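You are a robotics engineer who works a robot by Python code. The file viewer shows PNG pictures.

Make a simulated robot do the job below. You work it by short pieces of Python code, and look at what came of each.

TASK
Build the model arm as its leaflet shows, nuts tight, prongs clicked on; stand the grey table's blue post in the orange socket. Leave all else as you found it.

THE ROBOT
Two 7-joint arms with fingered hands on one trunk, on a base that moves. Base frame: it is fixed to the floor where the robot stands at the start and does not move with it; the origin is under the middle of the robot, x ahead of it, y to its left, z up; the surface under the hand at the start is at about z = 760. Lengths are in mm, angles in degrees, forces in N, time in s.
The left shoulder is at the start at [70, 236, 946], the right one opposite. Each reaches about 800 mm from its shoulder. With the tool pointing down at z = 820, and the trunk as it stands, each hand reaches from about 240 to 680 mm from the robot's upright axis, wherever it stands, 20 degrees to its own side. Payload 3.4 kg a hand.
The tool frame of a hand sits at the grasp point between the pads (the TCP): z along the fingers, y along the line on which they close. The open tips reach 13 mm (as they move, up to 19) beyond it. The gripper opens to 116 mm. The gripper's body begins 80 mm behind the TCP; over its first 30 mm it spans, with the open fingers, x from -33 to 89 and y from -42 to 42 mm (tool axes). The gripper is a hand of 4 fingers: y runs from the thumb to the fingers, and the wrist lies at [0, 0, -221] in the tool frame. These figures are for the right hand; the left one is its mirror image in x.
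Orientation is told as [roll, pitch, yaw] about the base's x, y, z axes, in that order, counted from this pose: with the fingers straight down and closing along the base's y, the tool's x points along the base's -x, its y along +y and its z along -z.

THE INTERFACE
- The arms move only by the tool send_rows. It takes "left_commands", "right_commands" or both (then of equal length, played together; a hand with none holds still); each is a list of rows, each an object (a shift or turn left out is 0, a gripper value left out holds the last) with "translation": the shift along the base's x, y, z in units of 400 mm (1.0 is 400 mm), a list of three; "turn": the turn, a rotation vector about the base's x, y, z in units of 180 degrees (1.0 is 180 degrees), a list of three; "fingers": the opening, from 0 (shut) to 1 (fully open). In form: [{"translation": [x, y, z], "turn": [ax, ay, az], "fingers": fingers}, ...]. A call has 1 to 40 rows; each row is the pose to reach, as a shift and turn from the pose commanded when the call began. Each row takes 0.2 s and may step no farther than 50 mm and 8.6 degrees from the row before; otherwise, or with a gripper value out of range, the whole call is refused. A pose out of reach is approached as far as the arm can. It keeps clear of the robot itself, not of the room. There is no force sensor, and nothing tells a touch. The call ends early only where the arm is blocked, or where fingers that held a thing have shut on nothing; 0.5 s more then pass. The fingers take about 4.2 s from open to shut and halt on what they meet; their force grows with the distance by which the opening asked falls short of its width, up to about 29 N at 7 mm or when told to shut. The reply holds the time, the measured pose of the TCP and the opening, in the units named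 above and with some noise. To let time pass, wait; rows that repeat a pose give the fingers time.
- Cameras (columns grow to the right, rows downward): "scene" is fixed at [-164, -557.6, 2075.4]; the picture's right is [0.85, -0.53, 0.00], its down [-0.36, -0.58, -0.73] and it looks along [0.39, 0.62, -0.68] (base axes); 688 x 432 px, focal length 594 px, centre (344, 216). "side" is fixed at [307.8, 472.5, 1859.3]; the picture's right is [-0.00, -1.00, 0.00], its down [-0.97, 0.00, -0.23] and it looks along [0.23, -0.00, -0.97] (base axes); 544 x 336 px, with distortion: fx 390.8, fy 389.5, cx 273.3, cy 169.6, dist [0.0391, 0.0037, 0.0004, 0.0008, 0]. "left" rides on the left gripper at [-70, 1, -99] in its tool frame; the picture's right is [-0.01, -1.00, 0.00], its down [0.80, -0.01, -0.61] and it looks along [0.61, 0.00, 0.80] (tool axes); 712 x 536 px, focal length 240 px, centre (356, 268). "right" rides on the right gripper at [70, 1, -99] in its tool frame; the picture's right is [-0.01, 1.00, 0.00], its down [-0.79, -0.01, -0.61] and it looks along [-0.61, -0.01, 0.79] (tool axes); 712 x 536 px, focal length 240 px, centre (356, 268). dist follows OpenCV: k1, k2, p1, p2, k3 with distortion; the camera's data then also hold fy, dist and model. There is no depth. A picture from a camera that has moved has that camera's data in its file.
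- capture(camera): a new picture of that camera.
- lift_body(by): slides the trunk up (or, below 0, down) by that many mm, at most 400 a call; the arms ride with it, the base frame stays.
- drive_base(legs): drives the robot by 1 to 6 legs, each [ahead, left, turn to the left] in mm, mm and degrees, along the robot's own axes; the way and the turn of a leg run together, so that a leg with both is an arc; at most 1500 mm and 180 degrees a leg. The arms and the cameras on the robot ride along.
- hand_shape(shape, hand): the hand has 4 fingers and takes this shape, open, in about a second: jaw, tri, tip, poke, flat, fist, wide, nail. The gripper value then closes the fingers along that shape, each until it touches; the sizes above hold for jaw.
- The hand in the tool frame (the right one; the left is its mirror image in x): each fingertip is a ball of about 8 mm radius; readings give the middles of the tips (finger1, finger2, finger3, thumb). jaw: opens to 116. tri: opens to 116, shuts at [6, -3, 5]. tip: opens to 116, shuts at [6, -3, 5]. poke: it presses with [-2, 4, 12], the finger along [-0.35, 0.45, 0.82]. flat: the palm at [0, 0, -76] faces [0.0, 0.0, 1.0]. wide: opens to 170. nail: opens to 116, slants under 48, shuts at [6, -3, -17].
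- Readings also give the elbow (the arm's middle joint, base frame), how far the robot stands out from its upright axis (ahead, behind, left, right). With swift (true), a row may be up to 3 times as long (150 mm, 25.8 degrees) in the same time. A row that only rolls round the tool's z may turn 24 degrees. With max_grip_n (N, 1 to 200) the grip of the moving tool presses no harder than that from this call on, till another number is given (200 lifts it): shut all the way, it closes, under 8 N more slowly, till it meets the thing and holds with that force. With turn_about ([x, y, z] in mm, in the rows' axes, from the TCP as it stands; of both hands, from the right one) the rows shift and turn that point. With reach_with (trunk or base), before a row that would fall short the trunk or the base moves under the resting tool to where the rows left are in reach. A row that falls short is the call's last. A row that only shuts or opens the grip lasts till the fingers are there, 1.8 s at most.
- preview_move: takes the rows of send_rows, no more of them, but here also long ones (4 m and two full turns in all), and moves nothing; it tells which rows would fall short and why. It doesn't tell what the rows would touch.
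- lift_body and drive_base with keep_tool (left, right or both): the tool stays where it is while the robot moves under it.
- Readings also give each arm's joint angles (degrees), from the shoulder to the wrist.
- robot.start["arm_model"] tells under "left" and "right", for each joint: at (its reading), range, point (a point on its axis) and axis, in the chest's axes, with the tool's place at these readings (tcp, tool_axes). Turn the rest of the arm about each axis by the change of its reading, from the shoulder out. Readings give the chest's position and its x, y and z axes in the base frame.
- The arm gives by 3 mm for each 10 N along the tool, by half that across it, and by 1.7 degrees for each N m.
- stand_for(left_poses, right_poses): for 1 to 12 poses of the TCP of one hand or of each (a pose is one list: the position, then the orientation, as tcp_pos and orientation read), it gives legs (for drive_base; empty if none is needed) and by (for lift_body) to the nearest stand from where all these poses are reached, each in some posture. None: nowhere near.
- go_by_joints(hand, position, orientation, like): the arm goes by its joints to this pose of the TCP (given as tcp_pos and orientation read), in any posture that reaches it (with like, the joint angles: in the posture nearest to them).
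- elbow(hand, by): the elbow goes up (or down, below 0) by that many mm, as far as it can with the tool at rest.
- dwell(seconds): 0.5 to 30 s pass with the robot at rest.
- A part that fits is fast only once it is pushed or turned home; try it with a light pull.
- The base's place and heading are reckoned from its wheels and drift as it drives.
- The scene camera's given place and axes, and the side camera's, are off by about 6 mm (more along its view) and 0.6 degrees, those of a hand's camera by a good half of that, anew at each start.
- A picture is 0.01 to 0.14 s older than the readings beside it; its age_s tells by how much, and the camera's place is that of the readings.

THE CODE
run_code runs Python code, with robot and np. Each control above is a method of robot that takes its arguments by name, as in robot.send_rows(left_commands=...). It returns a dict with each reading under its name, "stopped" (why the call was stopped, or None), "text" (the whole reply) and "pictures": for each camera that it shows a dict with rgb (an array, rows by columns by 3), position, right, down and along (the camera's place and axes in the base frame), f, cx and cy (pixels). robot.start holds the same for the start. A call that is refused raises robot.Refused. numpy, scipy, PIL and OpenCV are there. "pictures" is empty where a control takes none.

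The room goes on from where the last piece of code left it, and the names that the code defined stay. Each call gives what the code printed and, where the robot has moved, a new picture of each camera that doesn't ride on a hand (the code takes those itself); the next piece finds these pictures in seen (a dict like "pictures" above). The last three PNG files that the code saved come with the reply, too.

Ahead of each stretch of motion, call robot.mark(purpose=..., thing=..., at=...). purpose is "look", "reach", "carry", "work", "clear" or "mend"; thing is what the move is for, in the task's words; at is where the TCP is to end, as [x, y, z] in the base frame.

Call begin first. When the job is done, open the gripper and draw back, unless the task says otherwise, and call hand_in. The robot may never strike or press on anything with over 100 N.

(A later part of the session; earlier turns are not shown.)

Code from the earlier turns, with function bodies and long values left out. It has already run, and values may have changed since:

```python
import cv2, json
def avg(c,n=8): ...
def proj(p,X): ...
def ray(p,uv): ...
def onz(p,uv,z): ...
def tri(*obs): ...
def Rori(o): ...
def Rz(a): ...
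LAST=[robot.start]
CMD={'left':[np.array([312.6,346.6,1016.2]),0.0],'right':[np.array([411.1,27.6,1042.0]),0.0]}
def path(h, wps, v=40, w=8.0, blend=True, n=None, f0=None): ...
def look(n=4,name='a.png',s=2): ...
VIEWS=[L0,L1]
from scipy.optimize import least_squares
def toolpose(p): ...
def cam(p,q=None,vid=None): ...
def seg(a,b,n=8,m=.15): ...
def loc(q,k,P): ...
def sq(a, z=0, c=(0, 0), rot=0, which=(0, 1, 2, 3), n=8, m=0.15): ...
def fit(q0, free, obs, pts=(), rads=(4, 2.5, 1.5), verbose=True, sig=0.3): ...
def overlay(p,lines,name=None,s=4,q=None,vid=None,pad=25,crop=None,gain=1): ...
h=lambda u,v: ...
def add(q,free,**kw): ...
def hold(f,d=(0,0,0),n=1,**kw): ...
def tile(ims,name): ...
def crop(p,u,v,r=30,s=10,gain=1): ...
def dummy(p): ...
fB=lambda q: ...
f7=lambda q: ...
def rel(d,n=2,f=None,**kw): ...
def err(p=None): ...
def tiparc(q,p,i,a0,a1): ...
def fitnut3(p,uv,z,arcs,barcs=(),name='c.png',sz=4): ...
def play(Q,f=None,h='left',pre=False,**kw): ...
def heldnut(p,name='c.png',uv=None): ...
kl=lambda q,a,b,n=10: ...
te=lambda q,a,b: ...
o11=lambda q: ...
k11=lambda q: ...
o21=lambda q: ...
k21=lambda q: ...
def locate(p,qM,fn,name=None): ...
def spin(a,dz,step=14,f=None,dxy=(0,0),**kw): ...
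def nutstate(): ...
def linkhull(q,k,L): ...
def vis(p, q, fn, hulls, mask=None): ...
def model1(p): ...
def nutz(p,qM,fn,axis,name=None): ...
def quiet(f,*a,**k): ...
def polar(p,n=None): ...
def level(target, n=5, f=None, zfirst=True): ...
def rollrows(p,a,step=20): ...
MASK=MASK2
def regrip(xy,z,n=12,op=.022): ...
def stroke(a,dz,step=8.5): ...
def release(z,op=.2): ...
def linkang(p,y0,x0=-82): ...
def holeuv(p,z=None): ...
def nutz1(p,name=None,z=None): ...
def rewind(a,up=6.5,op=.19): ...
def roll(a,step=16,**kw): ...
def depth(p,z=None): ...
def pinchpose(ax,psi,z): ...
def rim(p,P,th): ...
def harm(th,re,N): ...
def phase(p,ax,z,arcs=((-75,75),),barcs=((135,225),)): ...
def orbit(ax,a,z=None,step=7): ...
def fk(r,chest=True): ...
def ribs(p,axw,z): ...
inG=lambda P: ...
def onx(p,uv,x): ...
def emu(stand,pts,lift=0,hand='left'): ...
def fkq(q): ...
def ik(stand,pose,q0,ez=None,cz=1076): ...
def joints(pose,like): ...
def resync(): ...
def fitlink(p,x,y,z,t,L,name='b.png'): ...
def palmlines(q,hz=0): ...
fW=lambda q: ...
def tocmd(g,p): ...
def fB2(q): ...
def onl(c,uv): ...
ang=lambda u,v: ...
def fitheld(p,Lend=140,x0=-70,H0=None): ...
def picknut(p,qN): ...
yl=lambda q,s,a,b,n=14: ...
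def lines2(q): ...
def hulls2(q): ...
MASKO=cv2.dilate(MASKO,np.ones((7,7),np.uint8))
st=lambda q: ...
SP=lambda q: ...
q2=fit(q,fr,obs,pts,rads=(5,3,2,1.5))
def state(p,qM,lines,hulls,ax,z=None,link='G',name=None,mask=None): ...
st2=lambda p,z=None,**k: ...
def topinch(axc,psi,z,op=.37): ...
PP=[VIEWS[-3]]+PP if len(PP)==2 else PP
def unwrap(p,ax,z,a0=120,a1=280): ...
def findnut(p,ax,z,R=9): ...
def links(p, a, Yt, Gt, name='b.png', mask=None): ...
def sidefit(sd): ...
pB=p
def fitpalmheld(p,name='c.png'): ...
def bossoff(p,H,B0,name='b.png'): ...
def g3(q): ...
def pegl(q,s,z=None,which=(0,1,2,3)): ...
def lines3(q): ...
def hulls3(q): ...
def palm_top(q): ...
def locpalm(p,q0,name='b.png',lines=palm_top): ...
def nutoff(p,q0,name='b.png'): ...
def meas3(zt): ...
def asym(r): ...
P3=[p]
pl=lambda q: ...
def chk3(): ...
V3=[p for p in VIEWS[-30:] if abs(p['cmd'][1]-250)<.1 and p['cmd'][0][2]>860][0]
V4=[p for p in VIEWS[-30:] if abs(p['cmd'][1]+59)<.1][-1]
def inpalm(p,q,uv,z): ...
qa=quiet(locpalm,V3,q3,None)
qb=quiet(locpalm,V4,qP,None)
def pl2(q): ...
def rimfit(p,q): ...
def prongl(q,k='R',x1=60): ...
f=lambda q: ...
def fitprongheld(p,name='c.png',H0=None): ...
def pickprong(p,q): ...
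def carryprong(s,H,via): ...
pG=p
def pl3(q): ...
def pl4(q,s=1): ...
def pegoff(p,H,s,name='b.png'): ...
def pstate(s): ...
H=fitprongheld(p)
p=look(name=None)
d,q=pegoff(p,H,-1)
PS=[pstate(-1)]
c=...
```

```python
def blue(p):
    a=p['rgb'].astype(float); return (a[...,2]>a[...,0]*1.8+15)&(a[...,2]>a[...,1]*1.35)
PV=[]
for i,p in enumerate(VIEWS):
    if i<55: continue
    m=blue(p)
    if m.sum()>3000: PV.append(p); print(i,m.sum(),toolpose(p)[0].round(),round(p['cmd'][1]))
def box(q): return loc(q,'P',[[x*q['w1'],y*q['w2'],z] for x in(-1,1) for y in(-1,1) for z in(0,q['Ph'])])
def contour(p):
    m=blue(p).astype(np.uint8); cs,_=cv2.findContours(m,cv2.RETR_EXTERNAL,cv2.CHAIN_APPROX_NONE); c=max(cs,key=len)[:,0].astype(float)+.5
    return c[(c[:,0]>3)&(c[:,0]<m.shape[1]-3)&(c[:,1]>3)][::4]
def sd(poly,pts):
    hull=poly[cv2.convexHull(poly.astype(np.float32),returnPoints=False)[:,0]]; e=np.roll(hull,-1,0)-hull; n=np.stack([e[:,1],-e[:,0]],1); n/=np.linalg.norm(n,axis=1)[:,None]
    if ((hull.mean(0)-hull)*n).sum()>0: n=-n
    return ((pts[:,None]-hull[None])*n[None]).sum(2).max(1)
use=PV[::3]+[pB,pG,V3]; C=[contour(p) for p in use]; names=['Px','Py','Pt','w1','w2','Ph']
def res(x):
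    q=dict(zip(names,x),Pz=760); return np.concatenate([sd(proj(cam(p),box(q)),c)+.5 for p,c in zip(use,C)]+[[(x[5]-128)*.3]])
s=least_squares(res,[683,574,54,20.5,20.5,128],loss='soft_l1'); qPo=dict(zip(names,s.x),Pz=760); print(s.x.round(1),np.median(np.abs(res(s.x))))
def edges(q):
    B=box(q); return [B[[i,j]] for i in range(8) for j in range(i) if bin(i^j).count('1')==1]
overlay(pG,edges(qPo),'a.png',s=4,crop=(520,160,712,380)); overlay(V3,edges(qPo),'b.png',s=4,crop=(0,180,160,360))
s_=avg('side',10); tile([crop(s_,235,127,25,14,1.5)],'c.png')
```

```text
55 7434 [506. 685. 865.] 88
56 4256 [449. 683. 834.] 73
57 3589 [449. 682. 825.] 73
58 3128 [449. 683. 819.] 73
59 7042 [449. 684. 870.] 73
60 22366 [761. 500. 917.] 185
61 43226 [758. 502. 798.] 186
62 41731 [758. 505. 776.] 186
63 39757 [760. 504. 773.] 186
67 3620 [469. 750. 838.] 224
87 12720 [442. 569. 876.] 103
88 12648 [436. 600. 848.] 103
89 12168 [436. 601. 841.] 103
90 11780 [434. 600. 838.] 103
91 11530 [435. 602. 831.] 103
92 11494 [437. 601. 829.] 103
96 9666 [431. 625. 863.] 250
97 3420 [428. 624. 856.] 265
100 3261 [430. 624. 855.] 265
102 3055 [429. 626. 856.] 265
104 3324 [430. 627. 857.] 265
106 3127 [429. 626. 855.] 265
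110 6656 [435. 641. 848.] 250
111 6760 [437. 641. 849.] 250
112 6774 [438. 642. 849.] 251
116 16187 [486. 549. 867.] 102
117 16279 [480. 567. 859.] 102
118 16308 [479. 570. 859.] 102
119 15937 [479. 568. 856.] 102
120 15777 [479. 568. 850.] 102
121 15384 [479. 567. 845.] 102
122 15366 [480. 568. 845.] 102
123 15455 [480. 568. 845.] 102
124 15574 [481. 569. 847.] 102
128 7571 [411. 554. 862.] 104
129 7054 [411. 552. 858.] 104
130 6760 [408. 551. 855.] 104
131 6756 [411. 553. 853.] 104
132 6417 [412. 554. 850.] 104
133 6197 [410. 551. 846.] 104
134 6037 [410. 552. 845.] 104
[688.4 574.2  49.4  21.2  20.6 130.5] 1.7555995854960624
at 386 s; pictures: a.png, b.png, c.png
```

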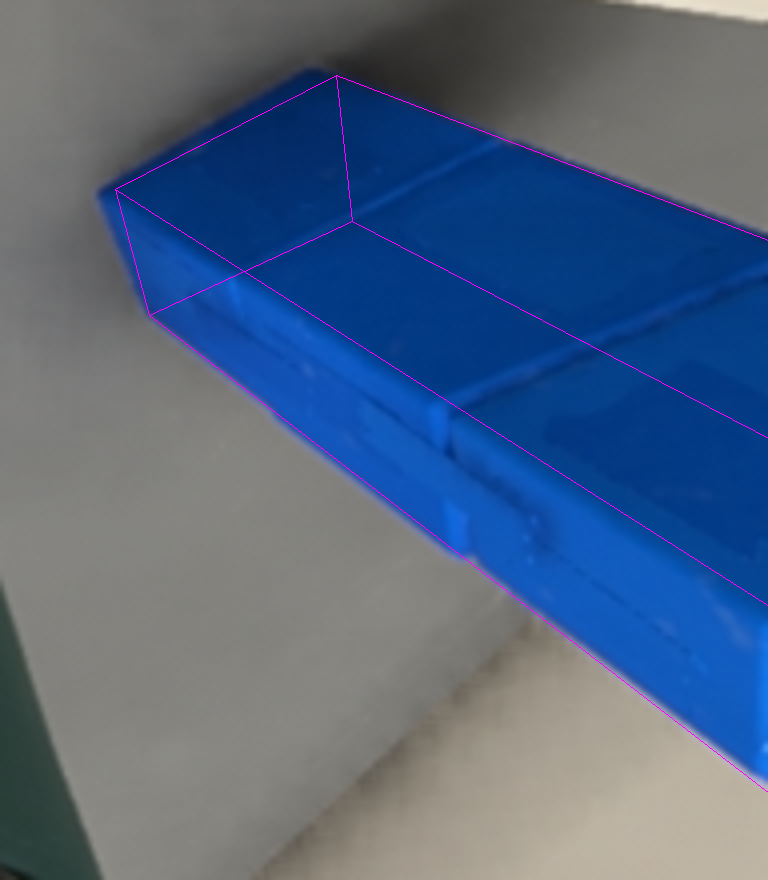

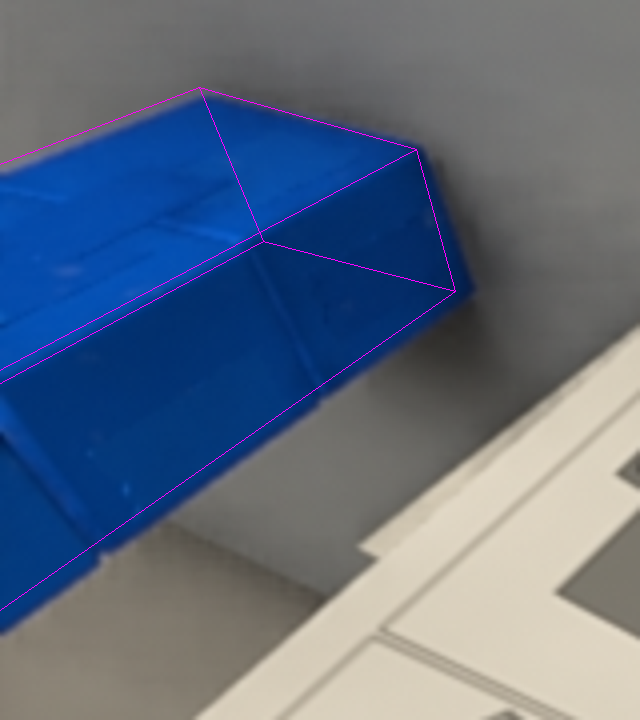

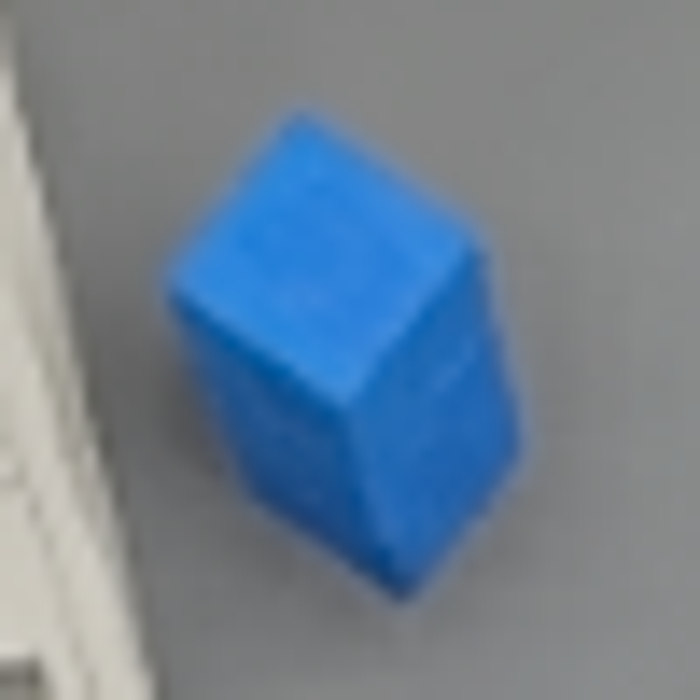

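```python
use=[VIEWS[i] for i in (87,92,96,110,116,124,128,67,60)]; M=cv2.dilate((MASK|MASKO).astype(np.uint8),np.ones((15,15)))
C=[c[M[c[:,1].astype(int),c[:,0].astype(int)]==0] for c in (contour(p) for p in use)]
s=least_squares(res,[683,574,54,20.5,20.5,128],loss='cauchy'); qPo=dict(zip(names,s.x),Pz=760); print(s.x.round(1),np.median(np.abs(res(s.x))))
overlay(pG,edges(qPo),'a.png',s=4,crop=(520,160,712,380)); overlay(VIEWS[60],edges(qPo),'b.png',s=2,crop=(0,0,712,536))
T4=np.array([onz(s_,(210+u/14,102+v/14),760+qPo['Ph']) for u,v in ((300,105),(490,240),(350,413),(160,282))]); print(T4.round(1),np.linalg.norm(T4-np.roll(T4,1,0),axis=1).round(1),[round(np.degrees(np.arctan2(*(T4[i]-T4[i-1])[1::-1])),1) for i in range(4)])
```

```text
[683.6 575.3  53.2  21.4  19.8 128.7] 0.9882930111938393
[[703.8 582.9 888.7]
 [676.6 546.5 888.7]
 [642.3 572.1 888.7]
 [668.3 608.3 888.7]] [43.7 45.4 42.8 44.5] [np.float64(-35.6), np.float64(-126.8), np.float64(143.3), np.float64(54.3)]
at 386 s; pictures: a.png, b.png
```

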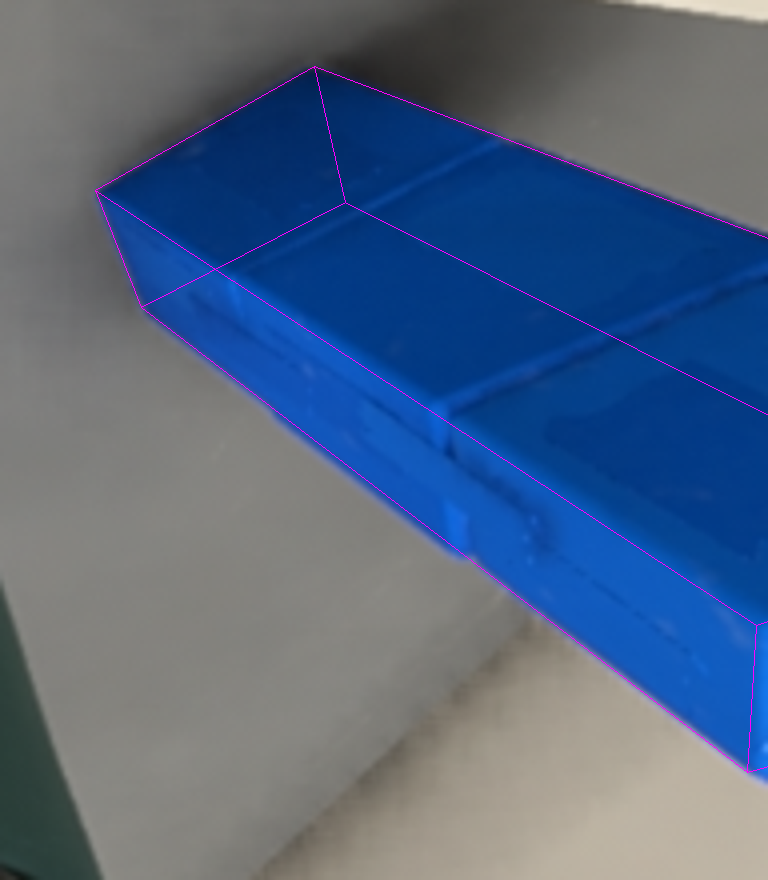

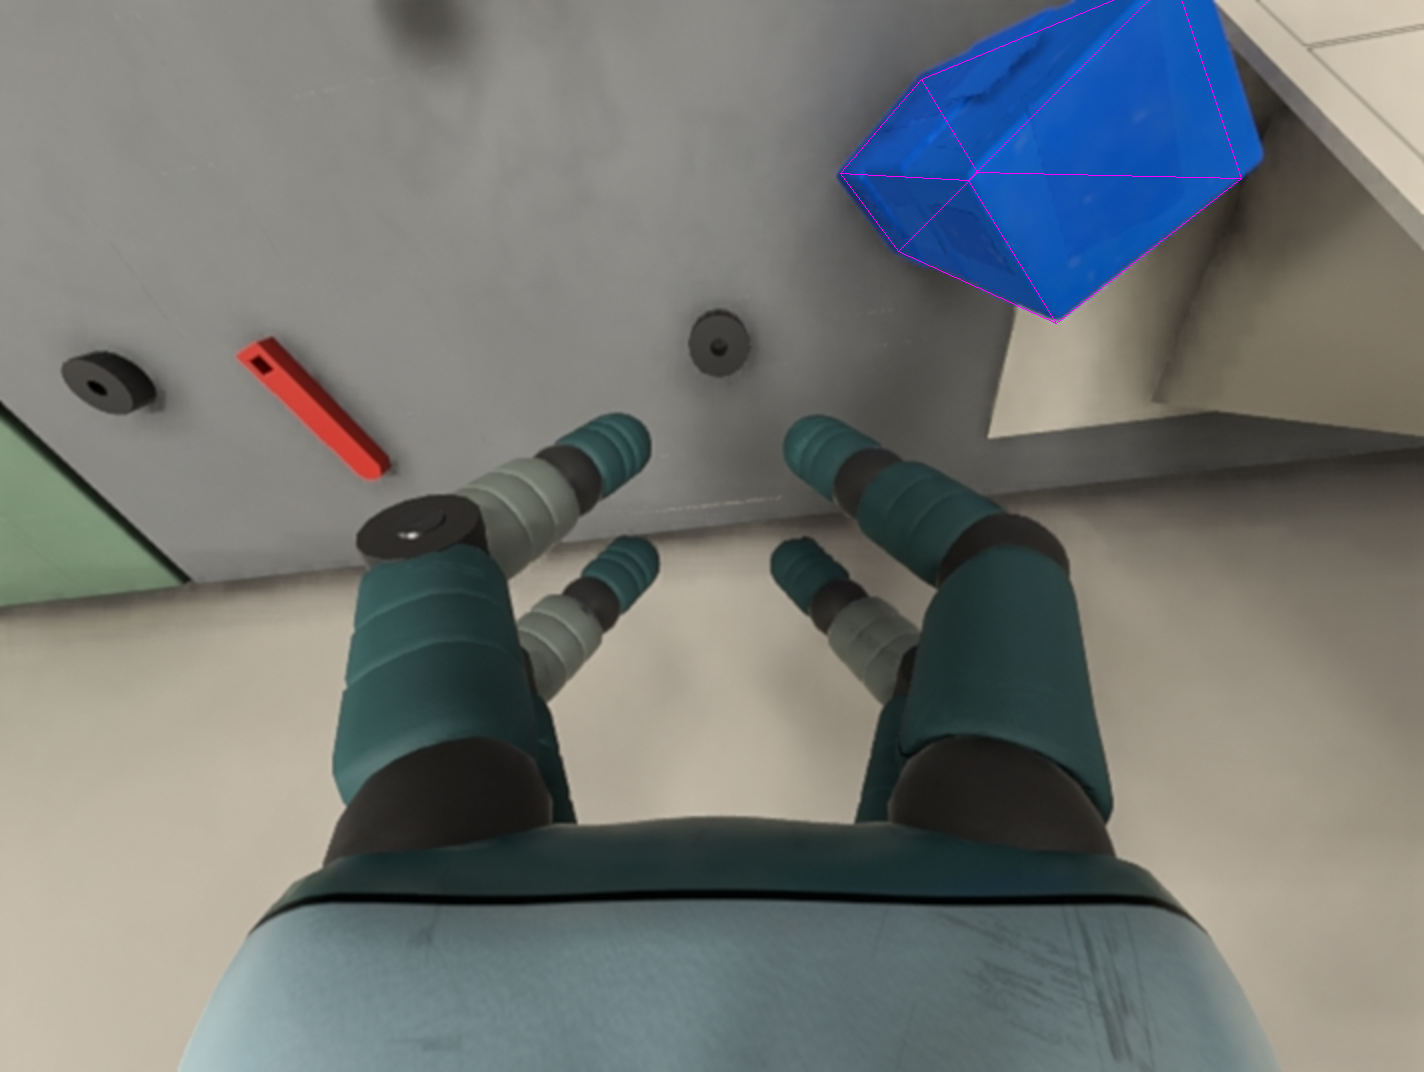

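```python
obs=[(pB,(1119,359)),(pG,(1075,280)),(VIEWS[128],(1237,354)),(V3,(361,491)),(P3[0],(271,387)),(PP[0],(180,363))]
def trig(obs):
    A=np.zeros((3,3));b=np.zeros(3)
    for p,uv in obs:
        c=cam(p); v=ray(c,h(*uv)); v/=np.linalg.norm(v); M=np.eye(3)-np.outer(v,v); A+=M; b+=M@c['position']
    return np.linalg.solve(A,b)
L0=trig(obs); print('corner',L0)
N=[]
for p,a,b in ((pB,(1119,359),(1300,0)),(pG,(1075,280),(1184,0)),(V3,(361,491),(0,805)),(P3[0],(271,387),(0,517)),(PP[0],(180,363),(0,521)),(VIEWS[60],(1232,0),(1424,215))):
    c=cam(p); n=np.cross(ray(c,h(*a)),ray(c,h(*b))); N.append(n/np.linalg.norm(n)); print('miss',round(float(N[-1]@(L0-c['position'])),1))
D=np.linalg.svd(np.array(N))[2][-1]; D*=np.sign(D[2]); print('edge dir',D,np.degrees(np.arccos(D[2])),np.degrees(np.arctan2(D[1],D[0])))
nL=np.cross([0,0,1],D); nL/=np.linalg.norm(nL)
def boarddist(X):
    r=X-L0; a=np.clip(r@D,0,300); b=np.clip(r@nL,0,420); return np.linalg.norm(r-a[:,None]*D-b[:,None]*nL,axis=1).min()-3
def handpts(op):
    t=op/2+16; k=49+op*.13; P=[]
    for sx in(-1,1):
        for sy in(-1,1): P+=[seg([27*sx,t*sy,10],[31*sx,k*sy,-45],12,0),seg([31*sx,k*sy,-45],[33*sx,45*sy,-123],12,0),seg([33*sx,45*sy,-123],[40*sx,40*sy,-220],8,0),seg([-89,20*sy,-80+20*sx-20],[-33,20*sy,-100],5,0)]
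        P+=[seg([33*sx,-42,z],[33*sx,42,z],8,0) for z in(-80,-110,-150)]
    return np.concatenate(P)
for y in (233.5,143.5,-36.5):
    print(y,[round(boarddist(handpts(62)@Rori([0,0,y]).T+[684,576,z]),1) for z in (872,885,905,930,990)])
```

```text
corner [607.30403347 616.99501001 767.85790369]
miss 0.5
miss 0.3
miss -0.3
miss 0.3
miss 0.1
miss 1.6
edge dir [-0.34957907 -0.10971187  0.93046106] 21.4932000406339 -162.57605995867218
233.5 [np.float64(42.1), np.float64(46.9), np.float64(54.2), np.float64(63.4), np.float64(85.3)]
143.5 [np.float64(38.0), np.float64(42.8), np.float64(50.1), np.float64(59.3), np.float64(81.3)]
-36.5 [np.float64(38.0), np.float64(42.8), np.float64(50.1), np.float64(59.3), np.float64(81.3)]
at 386 s; pictures: none, as the robot has not moved
```

```python
sc=avg('scene',6); Tc=tri((s_,(196,70.5)),(sc,(389.5,134.5))); print(Tc); Bc=onz(s_,(222.5,160),768); print(Bc)
D=Tc[0]-Bc; Ln=np.linalg.norm(D); D/=Ln; print(Ln,D,np.degrees(np.arccos(D[2])),np.degrees(np.arctan2(D[1],D[0])))
for lean in (np.degrees(np.arccos(D[2])),25,35):
    a=np.radians(lean); D0=D; D=np.array([np.sin(a)*np.cos(np.radians(14.5)),np.sin(a)*np.sin(np.radians(14.5)),np.cos(a)]); nL=np.cross([0,0,1],D); nL/=np.linalg.norm(nL)
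    print(lean,(np.array(N)@D).round(3))
    for y in (233.5,143.5):
        print(' ',y,[round(float(boarddist(handpts(62)@Rori([0,0,y]).T+[684,576,z])),1) for z in (872,885,905,930,990)])
    D=D0
```

```text
(array([ 748.8,  652. , 1022.3]), [array([ 0.2, -0.8]), array([-0.6,  0.3])])
[597.11309018 618.76454995 768.        ]
297.96309125541785 [0.50907953 0.11154217 0.85346141] 31.409828594358586 12.35852930823538
31.409828594358586 [ 0.945  0.907 -0.007 -0.016 -0.051 -0.001]
  233.5 [2.7, 7.1, 16.7, 29.5, 60.5]
  143.5 [-2.7, -0.7, 3.0, 8.6, 37.1]
25 [ 0.902  0.854 -0.01  -0.014  0.01  -0.096]
  233.5 [-1.4, 0.4, 3.4, 12.1, 36.8]
  143.5 [-0.7, -2.4, -2.7, -0.7, 13.3]
35 [ 0.964  0.931 -0.005 -0.016 -0.085  0.053]
  233.5 [7.2, 14.0, 25.1, 39.2, 73.5]
  143.5 [0.2, 2.7, 6.5, 17.6, 50.9]
at 386 s; pictures: none, as the robot has not moved
```

```python
a=np.radians(31); D=np.array([np.sin(a)*np.cos(np.radians(14.5)),np.sin(a)*np.sin(np.radians(14.5)),np.cos(a)]); nL=np.cross([0,0,1],D); nL/=np.linalg.norm(nL)
robot.mark(purpose="clear",thing="red prong",at=[410,552,847])
r=hold(.3,d=(0,0,-1.0)); pQ2=look(name=None)
c=np.r_[CMD['left'][0],CMD['left'][1]]
Q=path('left',[[c[0],c[1],905,c[3]],[560,535,945,175],[681.5,573.5,950,233.5],[681.5,573.5,922,233.5]])
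cl=[round(float(boarddist(handpts(62)@Rori([0,0,x[3]]).T+x[:3]))) for x in Q]; print(cl); assert min(cl)>15
robot.mark(purpose="reach",thing="blue post",at=[684,576,875])
play(Q,f=[.3,.3]+[.5]*(len(Q)-2),pre=True,max_grip_n=200); e=err(); p=look(); pPo=p
s4=avg('side',10); tile([crop(s4,232,212,42,11,1.)],'b.png')
```

```text
t 387.1 stop None | tcp [411.7, 555.1, 845.8] ori [-0.2, -0.1, 103.5] w 30.1 | q [91.8, 136.2, -92.0, 129.8, -91.6, 90.1, 9.4] elb [107.9, 506.1, 1071.3] chest z 1075.5
[179, 191, 187, 176, 164, 153, 143, 133, 125, 116, 107, 98, 89, 80, 71, 63, 55, 46, 35, 27]
t 391.8 stop None | tcp [682.3, 574.6, 921.2] ori [-0.1, -0.2, -126.7] w 57.0 | q [87.0, 75.1, -73.4, 72.1, -95.0, 102.8, 142.1] elb [385.6, 537.8, 1075.8] chest z 1075.9
actual [683.65 574.29 922.19] [ -0.08  -0.18 233.34] actual-cmd [ 2.15  0.79  0.19 -0.16]
at 392 s; pictures: scene, side, a.png, b.png
```

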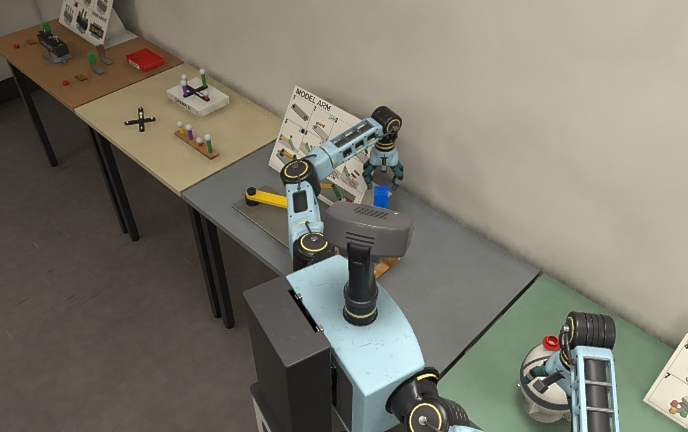

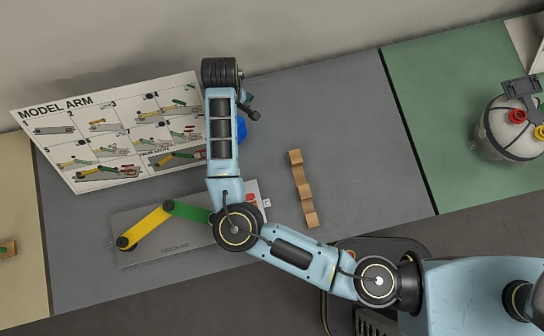

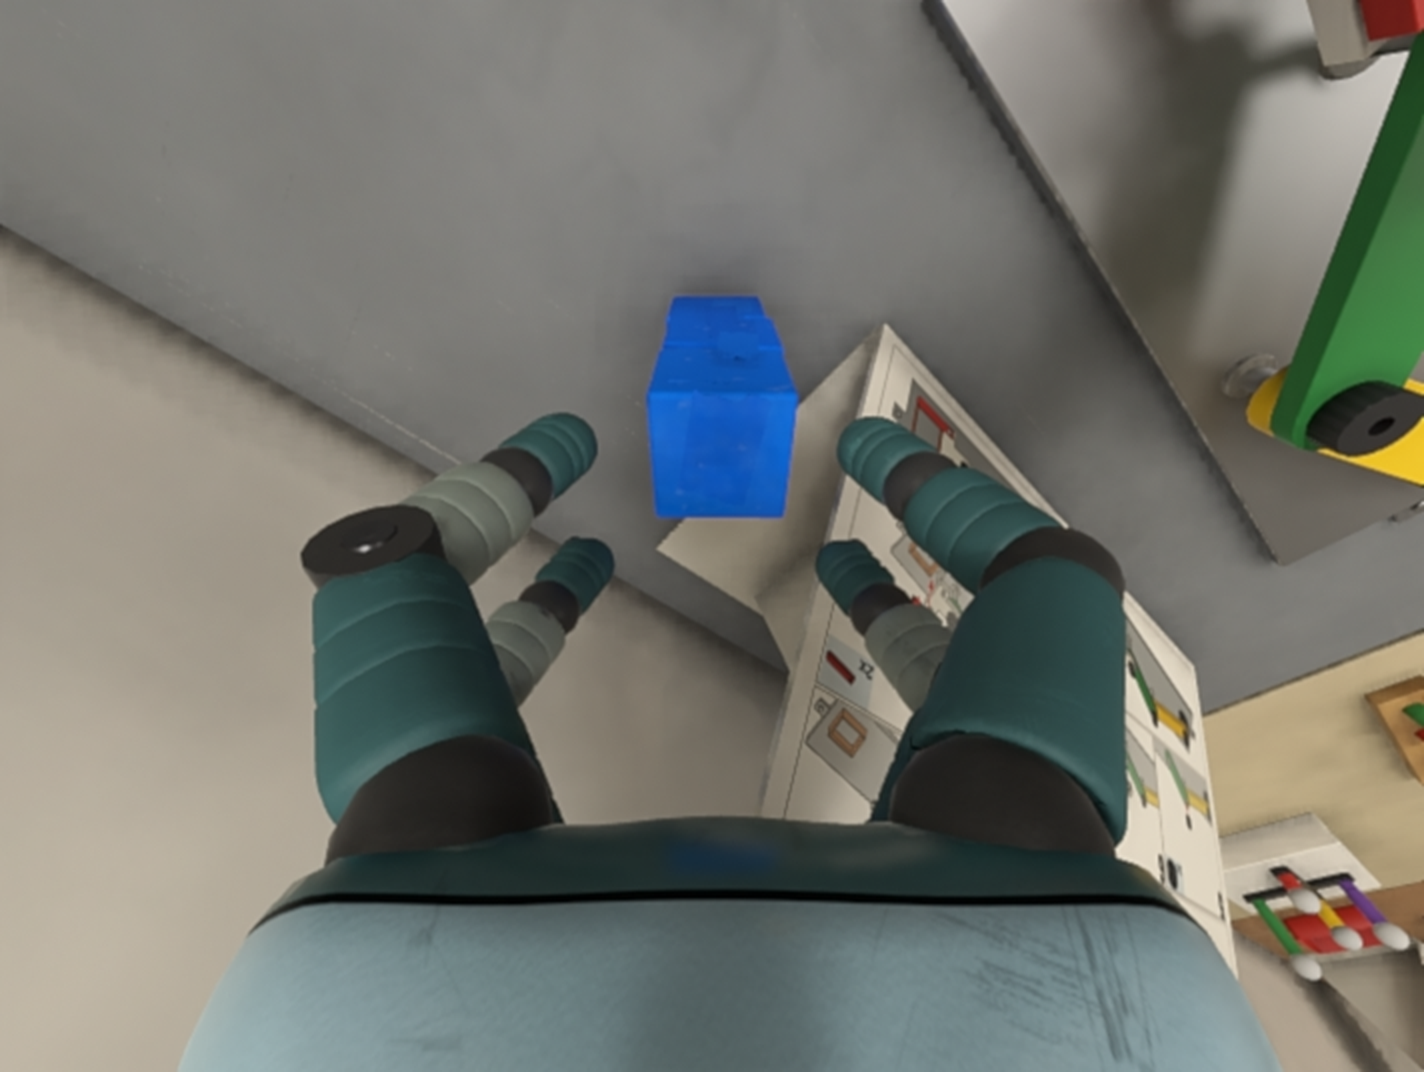

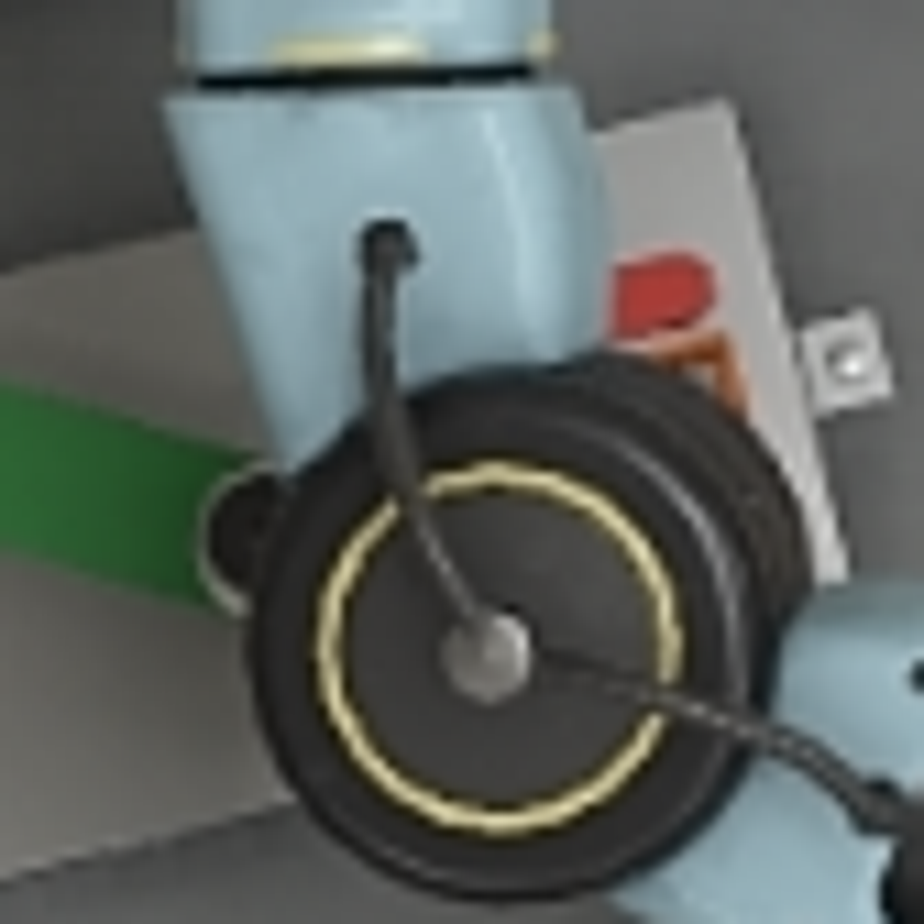

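```python
def postl(q,k='P'):
    w1,w2,H_=q['w1'],q['w2'],q['Ph']
    return [loc(q,k,l) for l in [seg([s*w1,-w2,H_],[s*w1,w2,H_],10) for s in(1,-1)]+[seg([-w1,s*w2,H_],[w1,s*w2,H_],10) for s in(1,-1)]+[seg([-w1,-w2,0],[-w1,w2,0],10)]+[seg([-w1,s*w2,2],[-w1,s*w2,28],5,0) for s in(1,-1)]]
p=pPo; P=np.mean([onz(cam(p),h(*uv),890) for uv in ((648,393),(797,394),(784,517),(656,517))],0); q=dict(qPo,Px=P[0],Py=P[1],Ph=130,w1=22,w2=21.5)
q=fit(q,dict(Px=3,Py=3,Pt=2,w1=1,w2=1,Ph=2),[(p,None,postl)],rads=(3,2,1.3)); qPo2=q; overlay(p,postl(q),'b.png',s=8,pad=12)
c=cam(p); n=np.cross(ray(c,h(886,323)),ray(c,h(766,812))); n/=np.linalg.norm(n); print('miss',n@(L0-c['position']))
A=np.array(N[2:]+[n]); D2=np.linalg.svd(A)[2][-1]; D2*=np.sign(D2[2]); print(np.degrees(np.arccos(D2[2])),np.degrees(np.arctan2(D2[1],D2[0])),(A@D2).round(3))
tips=np.array(LAST[-1]['left_fingertips'])
for DD in (D,D2):
    D_=D; D=DD; print([round(float(boarddist(tips@Rori([0,0,233.5]).T+[q['Px'],q['Py'],z])-8),1) for z in (870,876,880)],round(float(boarddist(handpts(57)@Rori([0,0,233.5]).T+[q['Px'],q['Py'],878])),1)); D=D_
```

```text
Px=684.30(0.09) Py=575.78(0.12) Pt=53.72(0.18) w1=21.90(0.08) w2=21.84(0.06) Ph=129.33(0.29)
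med px [0.09]
miss -2.1856180126597327
29.55578344669525 12.206264215067142 [ 0.012  0.004 -0.017 -0.018  0.009]
[7.6, 8.2, 9.0] 5.0
[5.1, 5.3, 5.7] 1.8
at 392 s; pictures: b.png
```

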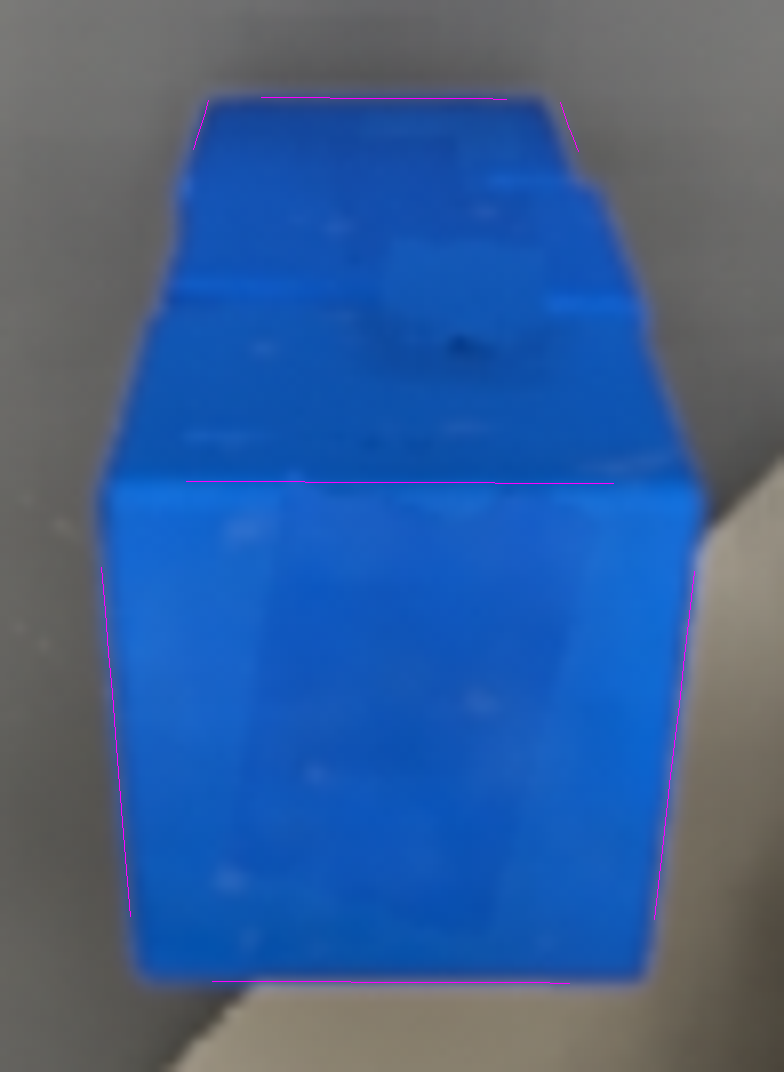

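```python
g=tocmd([qPo2['Px'],qPo2['Py'],877,qPo2['Pt']+180],pPo)+[.5,-.3,0,0]; print(g)
Q=path('left',[[g[0],g[1],908,g[3]],g],v=16); play(Q,pre=True); e=err(); p=look()
q=fit(dict(qPo2),dict(Px=3,Py=3,Pt=2,Pz=2),[(p,None,lambda q:postl(q)[:5])],rads=(5,3,1.3)); t,R=toolpose(p); print(R.T@(np.array([q['Px'],q['Py'],q['Pz']+q['Ph']])-t)); overlay(p,postl(q),'b.png',s=6,pad=20)
```

```text
[681.31177513 574.99574169 876.81122783 233.87996743]
t 393.8 stop None | tcp [682.0, 577.1, 874.6] ori [0.2, -0.2, -126.2] w 57.0 | q [81.3, 76.6, -75.0, 73.4, -93.6, 95.6, 142.6] elb [376.8, 541.5, 1073.1] chest z 1075.9
actual [682.66 576.45 875.27] [  0.01  -0.22 233.7 ] actual-cmd [ 1.35  1.45 -1.55 -0.18]
Px=683.16(0.05) Py=575.40(0.07) Pt=53.42(0.16) Pz=759.96(0.10)
med px [0.15]
[ -0.46669755   0.09949886 -13.35961548]
at 394 s; pictures: scene, side, a.png, b.png
```

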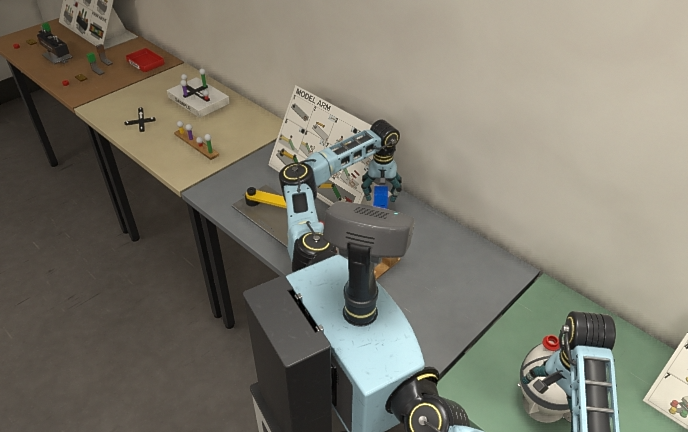

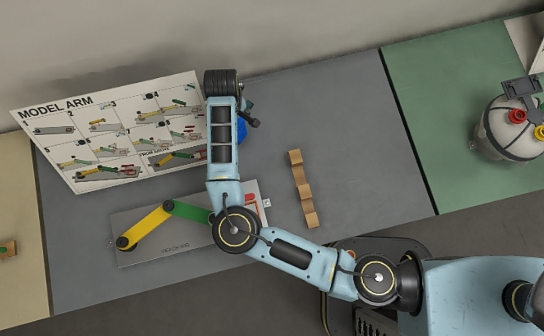

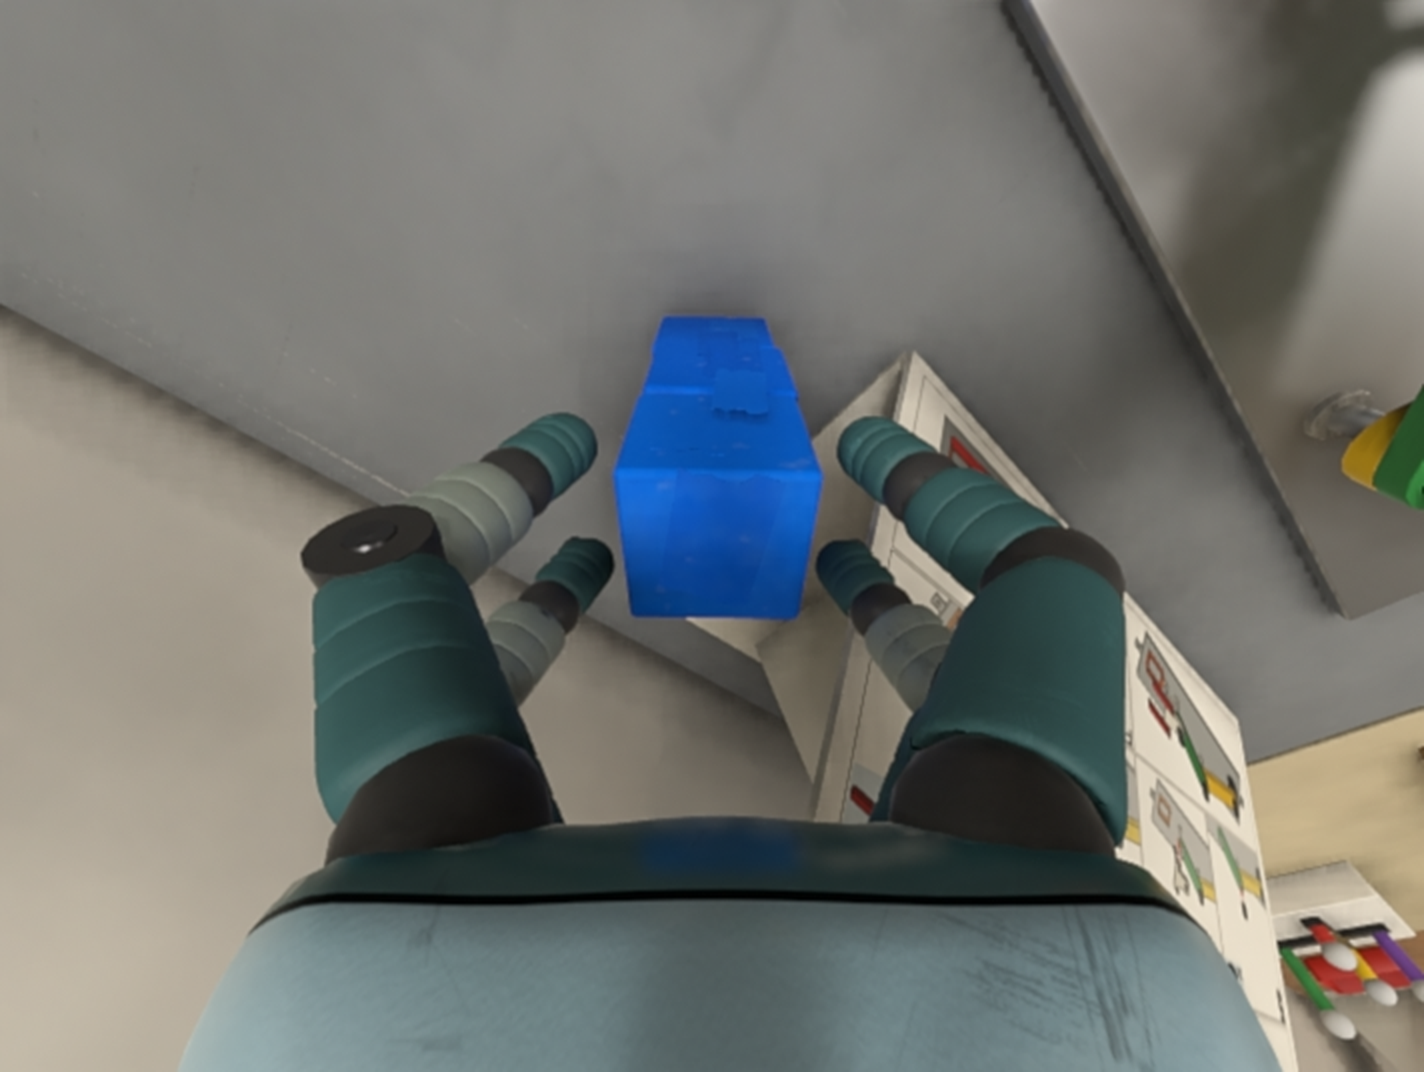

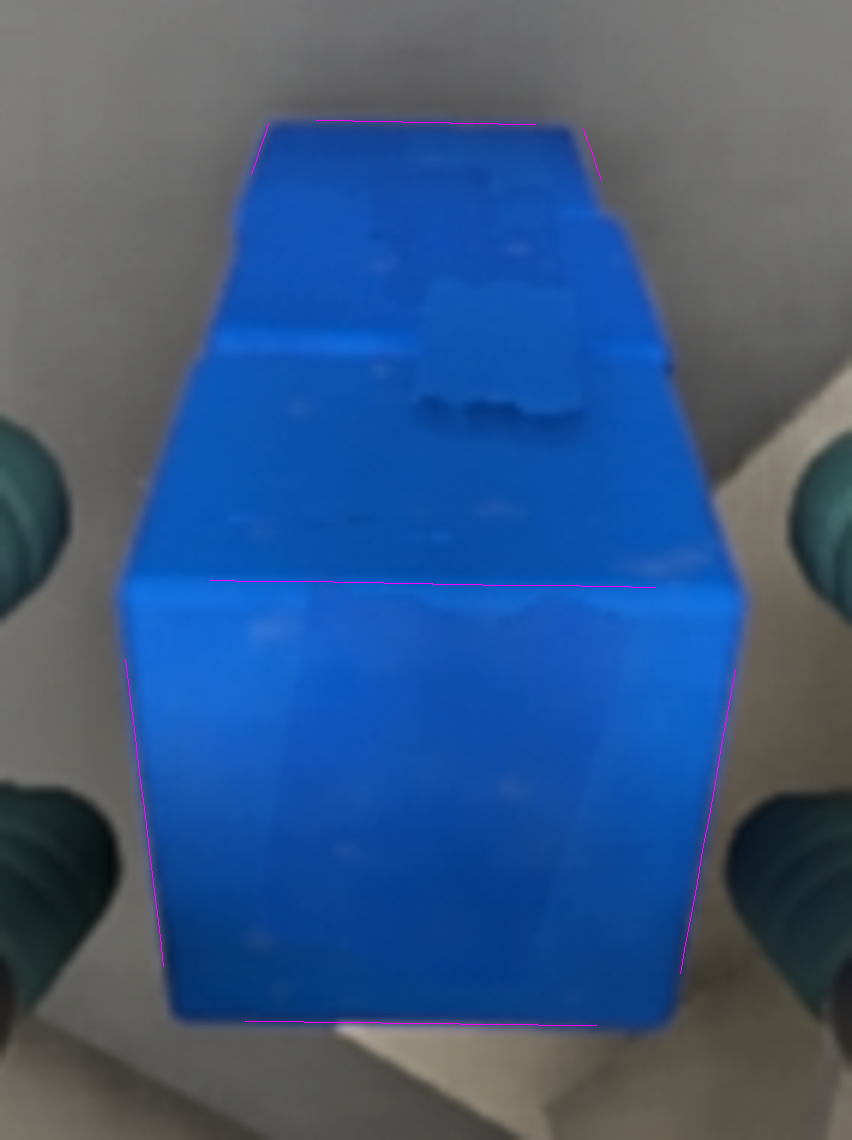

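```python
r=hold(.28,max_grip_n=22); print(r['left_fingertips']); e=err(); p=look(name=None)
def heldpost(p,name='c.png',H0=None):
    q={k:qPo2[k] for k in('w1','w2','Ph')}; fr={}; add(q,fr,Hx=(0,3),Hy=(0,3),Hz=(-116,2),Ht=(0,2),Hp=(0,2),Hr=(0,2))
    if H0: q.update({k:H0[k] for k in fr})
    f=lambda q:postl(q,'H')[:6]+[loc(q,'H',seg([-q['w1'],q['w2']-1.6,2],[-q['w1'],q['w2']-1.3,28],5,0))]; d=dummy(p)
    q=fit(q,fr,[(d,None,f)],rads=(4,2.5,1.3))
    if name: overlay(d,f(q),name,s=5,pad=20)
    return q
H0=heldpost(VIEWS[-2],None); H=heldpost(p)
# socket and plate together, from views taken over nut 3
def sockl(q):
    return [loc(q,'S',l) for l in sq(q['so'],n=8,m=.2)]
def platel(q): return [kl(q,[0,-290],[0,-q['Kl']+3],20),kl(q,[-3,-q['Kl']],[-50,-q['Kl']],8),kl(q,[-100,-q['Kl']],[-148,-q['Kl']],8),kl(q,[-q['Kw'],-290],[-q['Kw'],-q['Kl']+3],20)]
K0={k:q2[k] for k in ('Kx','Ky','Kz','Kt','Kw')}; K0.update(Kx=452.8)
Pc=onz(cam(V3),h(274,216),767.6); print('corner',Pc,Rz(K0['Kt']).T@(Pc-[K0['Kx'],K0['Ky'],0])); K0['Kl']=-(Rz(K0['Kt']).T@(Pc-[K0['Kx'],K0['Ky'],0]))[1]
S0=loc(qa,'W',[87.6,2,-49]); SK=[]
for v,qq in ((V3,qa),(V4,qb),(VIEWS[97],qa),(P3[-1],qa)):
    q=dict(K0,Sx=S0[0],Sy=S0[1],Sz=783.4,St=-76.4,so=29.2); hu=[loc(qq,'W',[[x,y,z] for x in (27,60) for y in (-47,47) for z in (0,-13)])]
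    f=vis(v,q,lambda q:[(l,(0,)) for l in sockl(q)+platel(q)],hu,MASK|MASKO); q=fit(q,dict(Kx=2,Ky=2,Kt=.5,Sx=2,Sy=2,St=1,so=.5),[(v,None,f)],rads=(4,2.5,1.3))
    SK.append(Rz(q['Kt']).T@np.array([q['Sx']-q['Kx'],q['Sy']-q['Ky'],0])); print(SK[-1].round(2))
    if v is V3: overlay(v,f(q),'b.png')
```

```text
t 394.9 stop None | tcp [681.8, 577.3, 874.1] ori [0.2, -0.2, -126.2] w 40.1 | q [81.2, 76.7, -75.0, 73.5, -93.6, 95.6, 142.6] elb [376.8, 541.5, 1073.1] chest z 1075.9
[[-18.4, 26.7, 4.1], [19.1, 27.0, 3.6], [19.5, -27.3, 4.0], [-18.6, -27.4, 4.2]]
actual [682.48 576.64 874.82] [  0.03  -0.22 233.7 ] actual-cmd [ 1.17  1.64 -1.99 -0.18]
Hx=0.23(0.09) Hy=-0.45(0.15) Hz=-115.79(0.10) Ht=-0.41(0.16) Hp=-0.41(0.04) Hr=-0.16(0.07)
med px [0.16]
Hx=0.43(0.09) Hy=0.30(0.15) Hz=-115.06(0.10) Ht=0.57(0.17) Hp=-0.51(0.04) Hr=0.26(0.07)
med px [0.13]
corner [552.64030298 519.59099067 767.6       ] [   0.98555059 -422.06253333  767.6       ]
Kx=454.59(0.46) Ky=929.55(0.09) Kt=13.54(0.08) Sx=452.44(0.04) Sy=540.77(0.07) St=-76.23(0.18) so=29.49(0.05)
med px [0.07]
[ -93.1  -377.47    0.  ]
Kx=451.28(0.63) Ky=929.30(1.95) Kt=13.72(0.07) Sx=451.23(0.05) Sy=540.52(0.07) St=-76.34(0.18) so=29.39(0.05)
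med px [0.08]
[ -92.29 -377.67    0.  ]
Kx=452.53(0.55) Ky=928.68(0.12) Kt=13.54(0.09) Sx=451.08(0.05) Sy=539.87(0.07) St=-76.18(0.19) so=29.18(0.05)
med px [0.11]
[ -92.45 -377.67    0.  ]
Kx=454.57(0.63) Ky=930.10(1.95) Kt=13.54(0.07) Sx=453.08(0.48) Sy=540.59(1.94) St=-76.33(0.28) so=29.19(0.06)
med px [0.04]
[ -92.63 -378.34    0.  ]
at 395 s; pictures: scene, side, c.png, b.png
```

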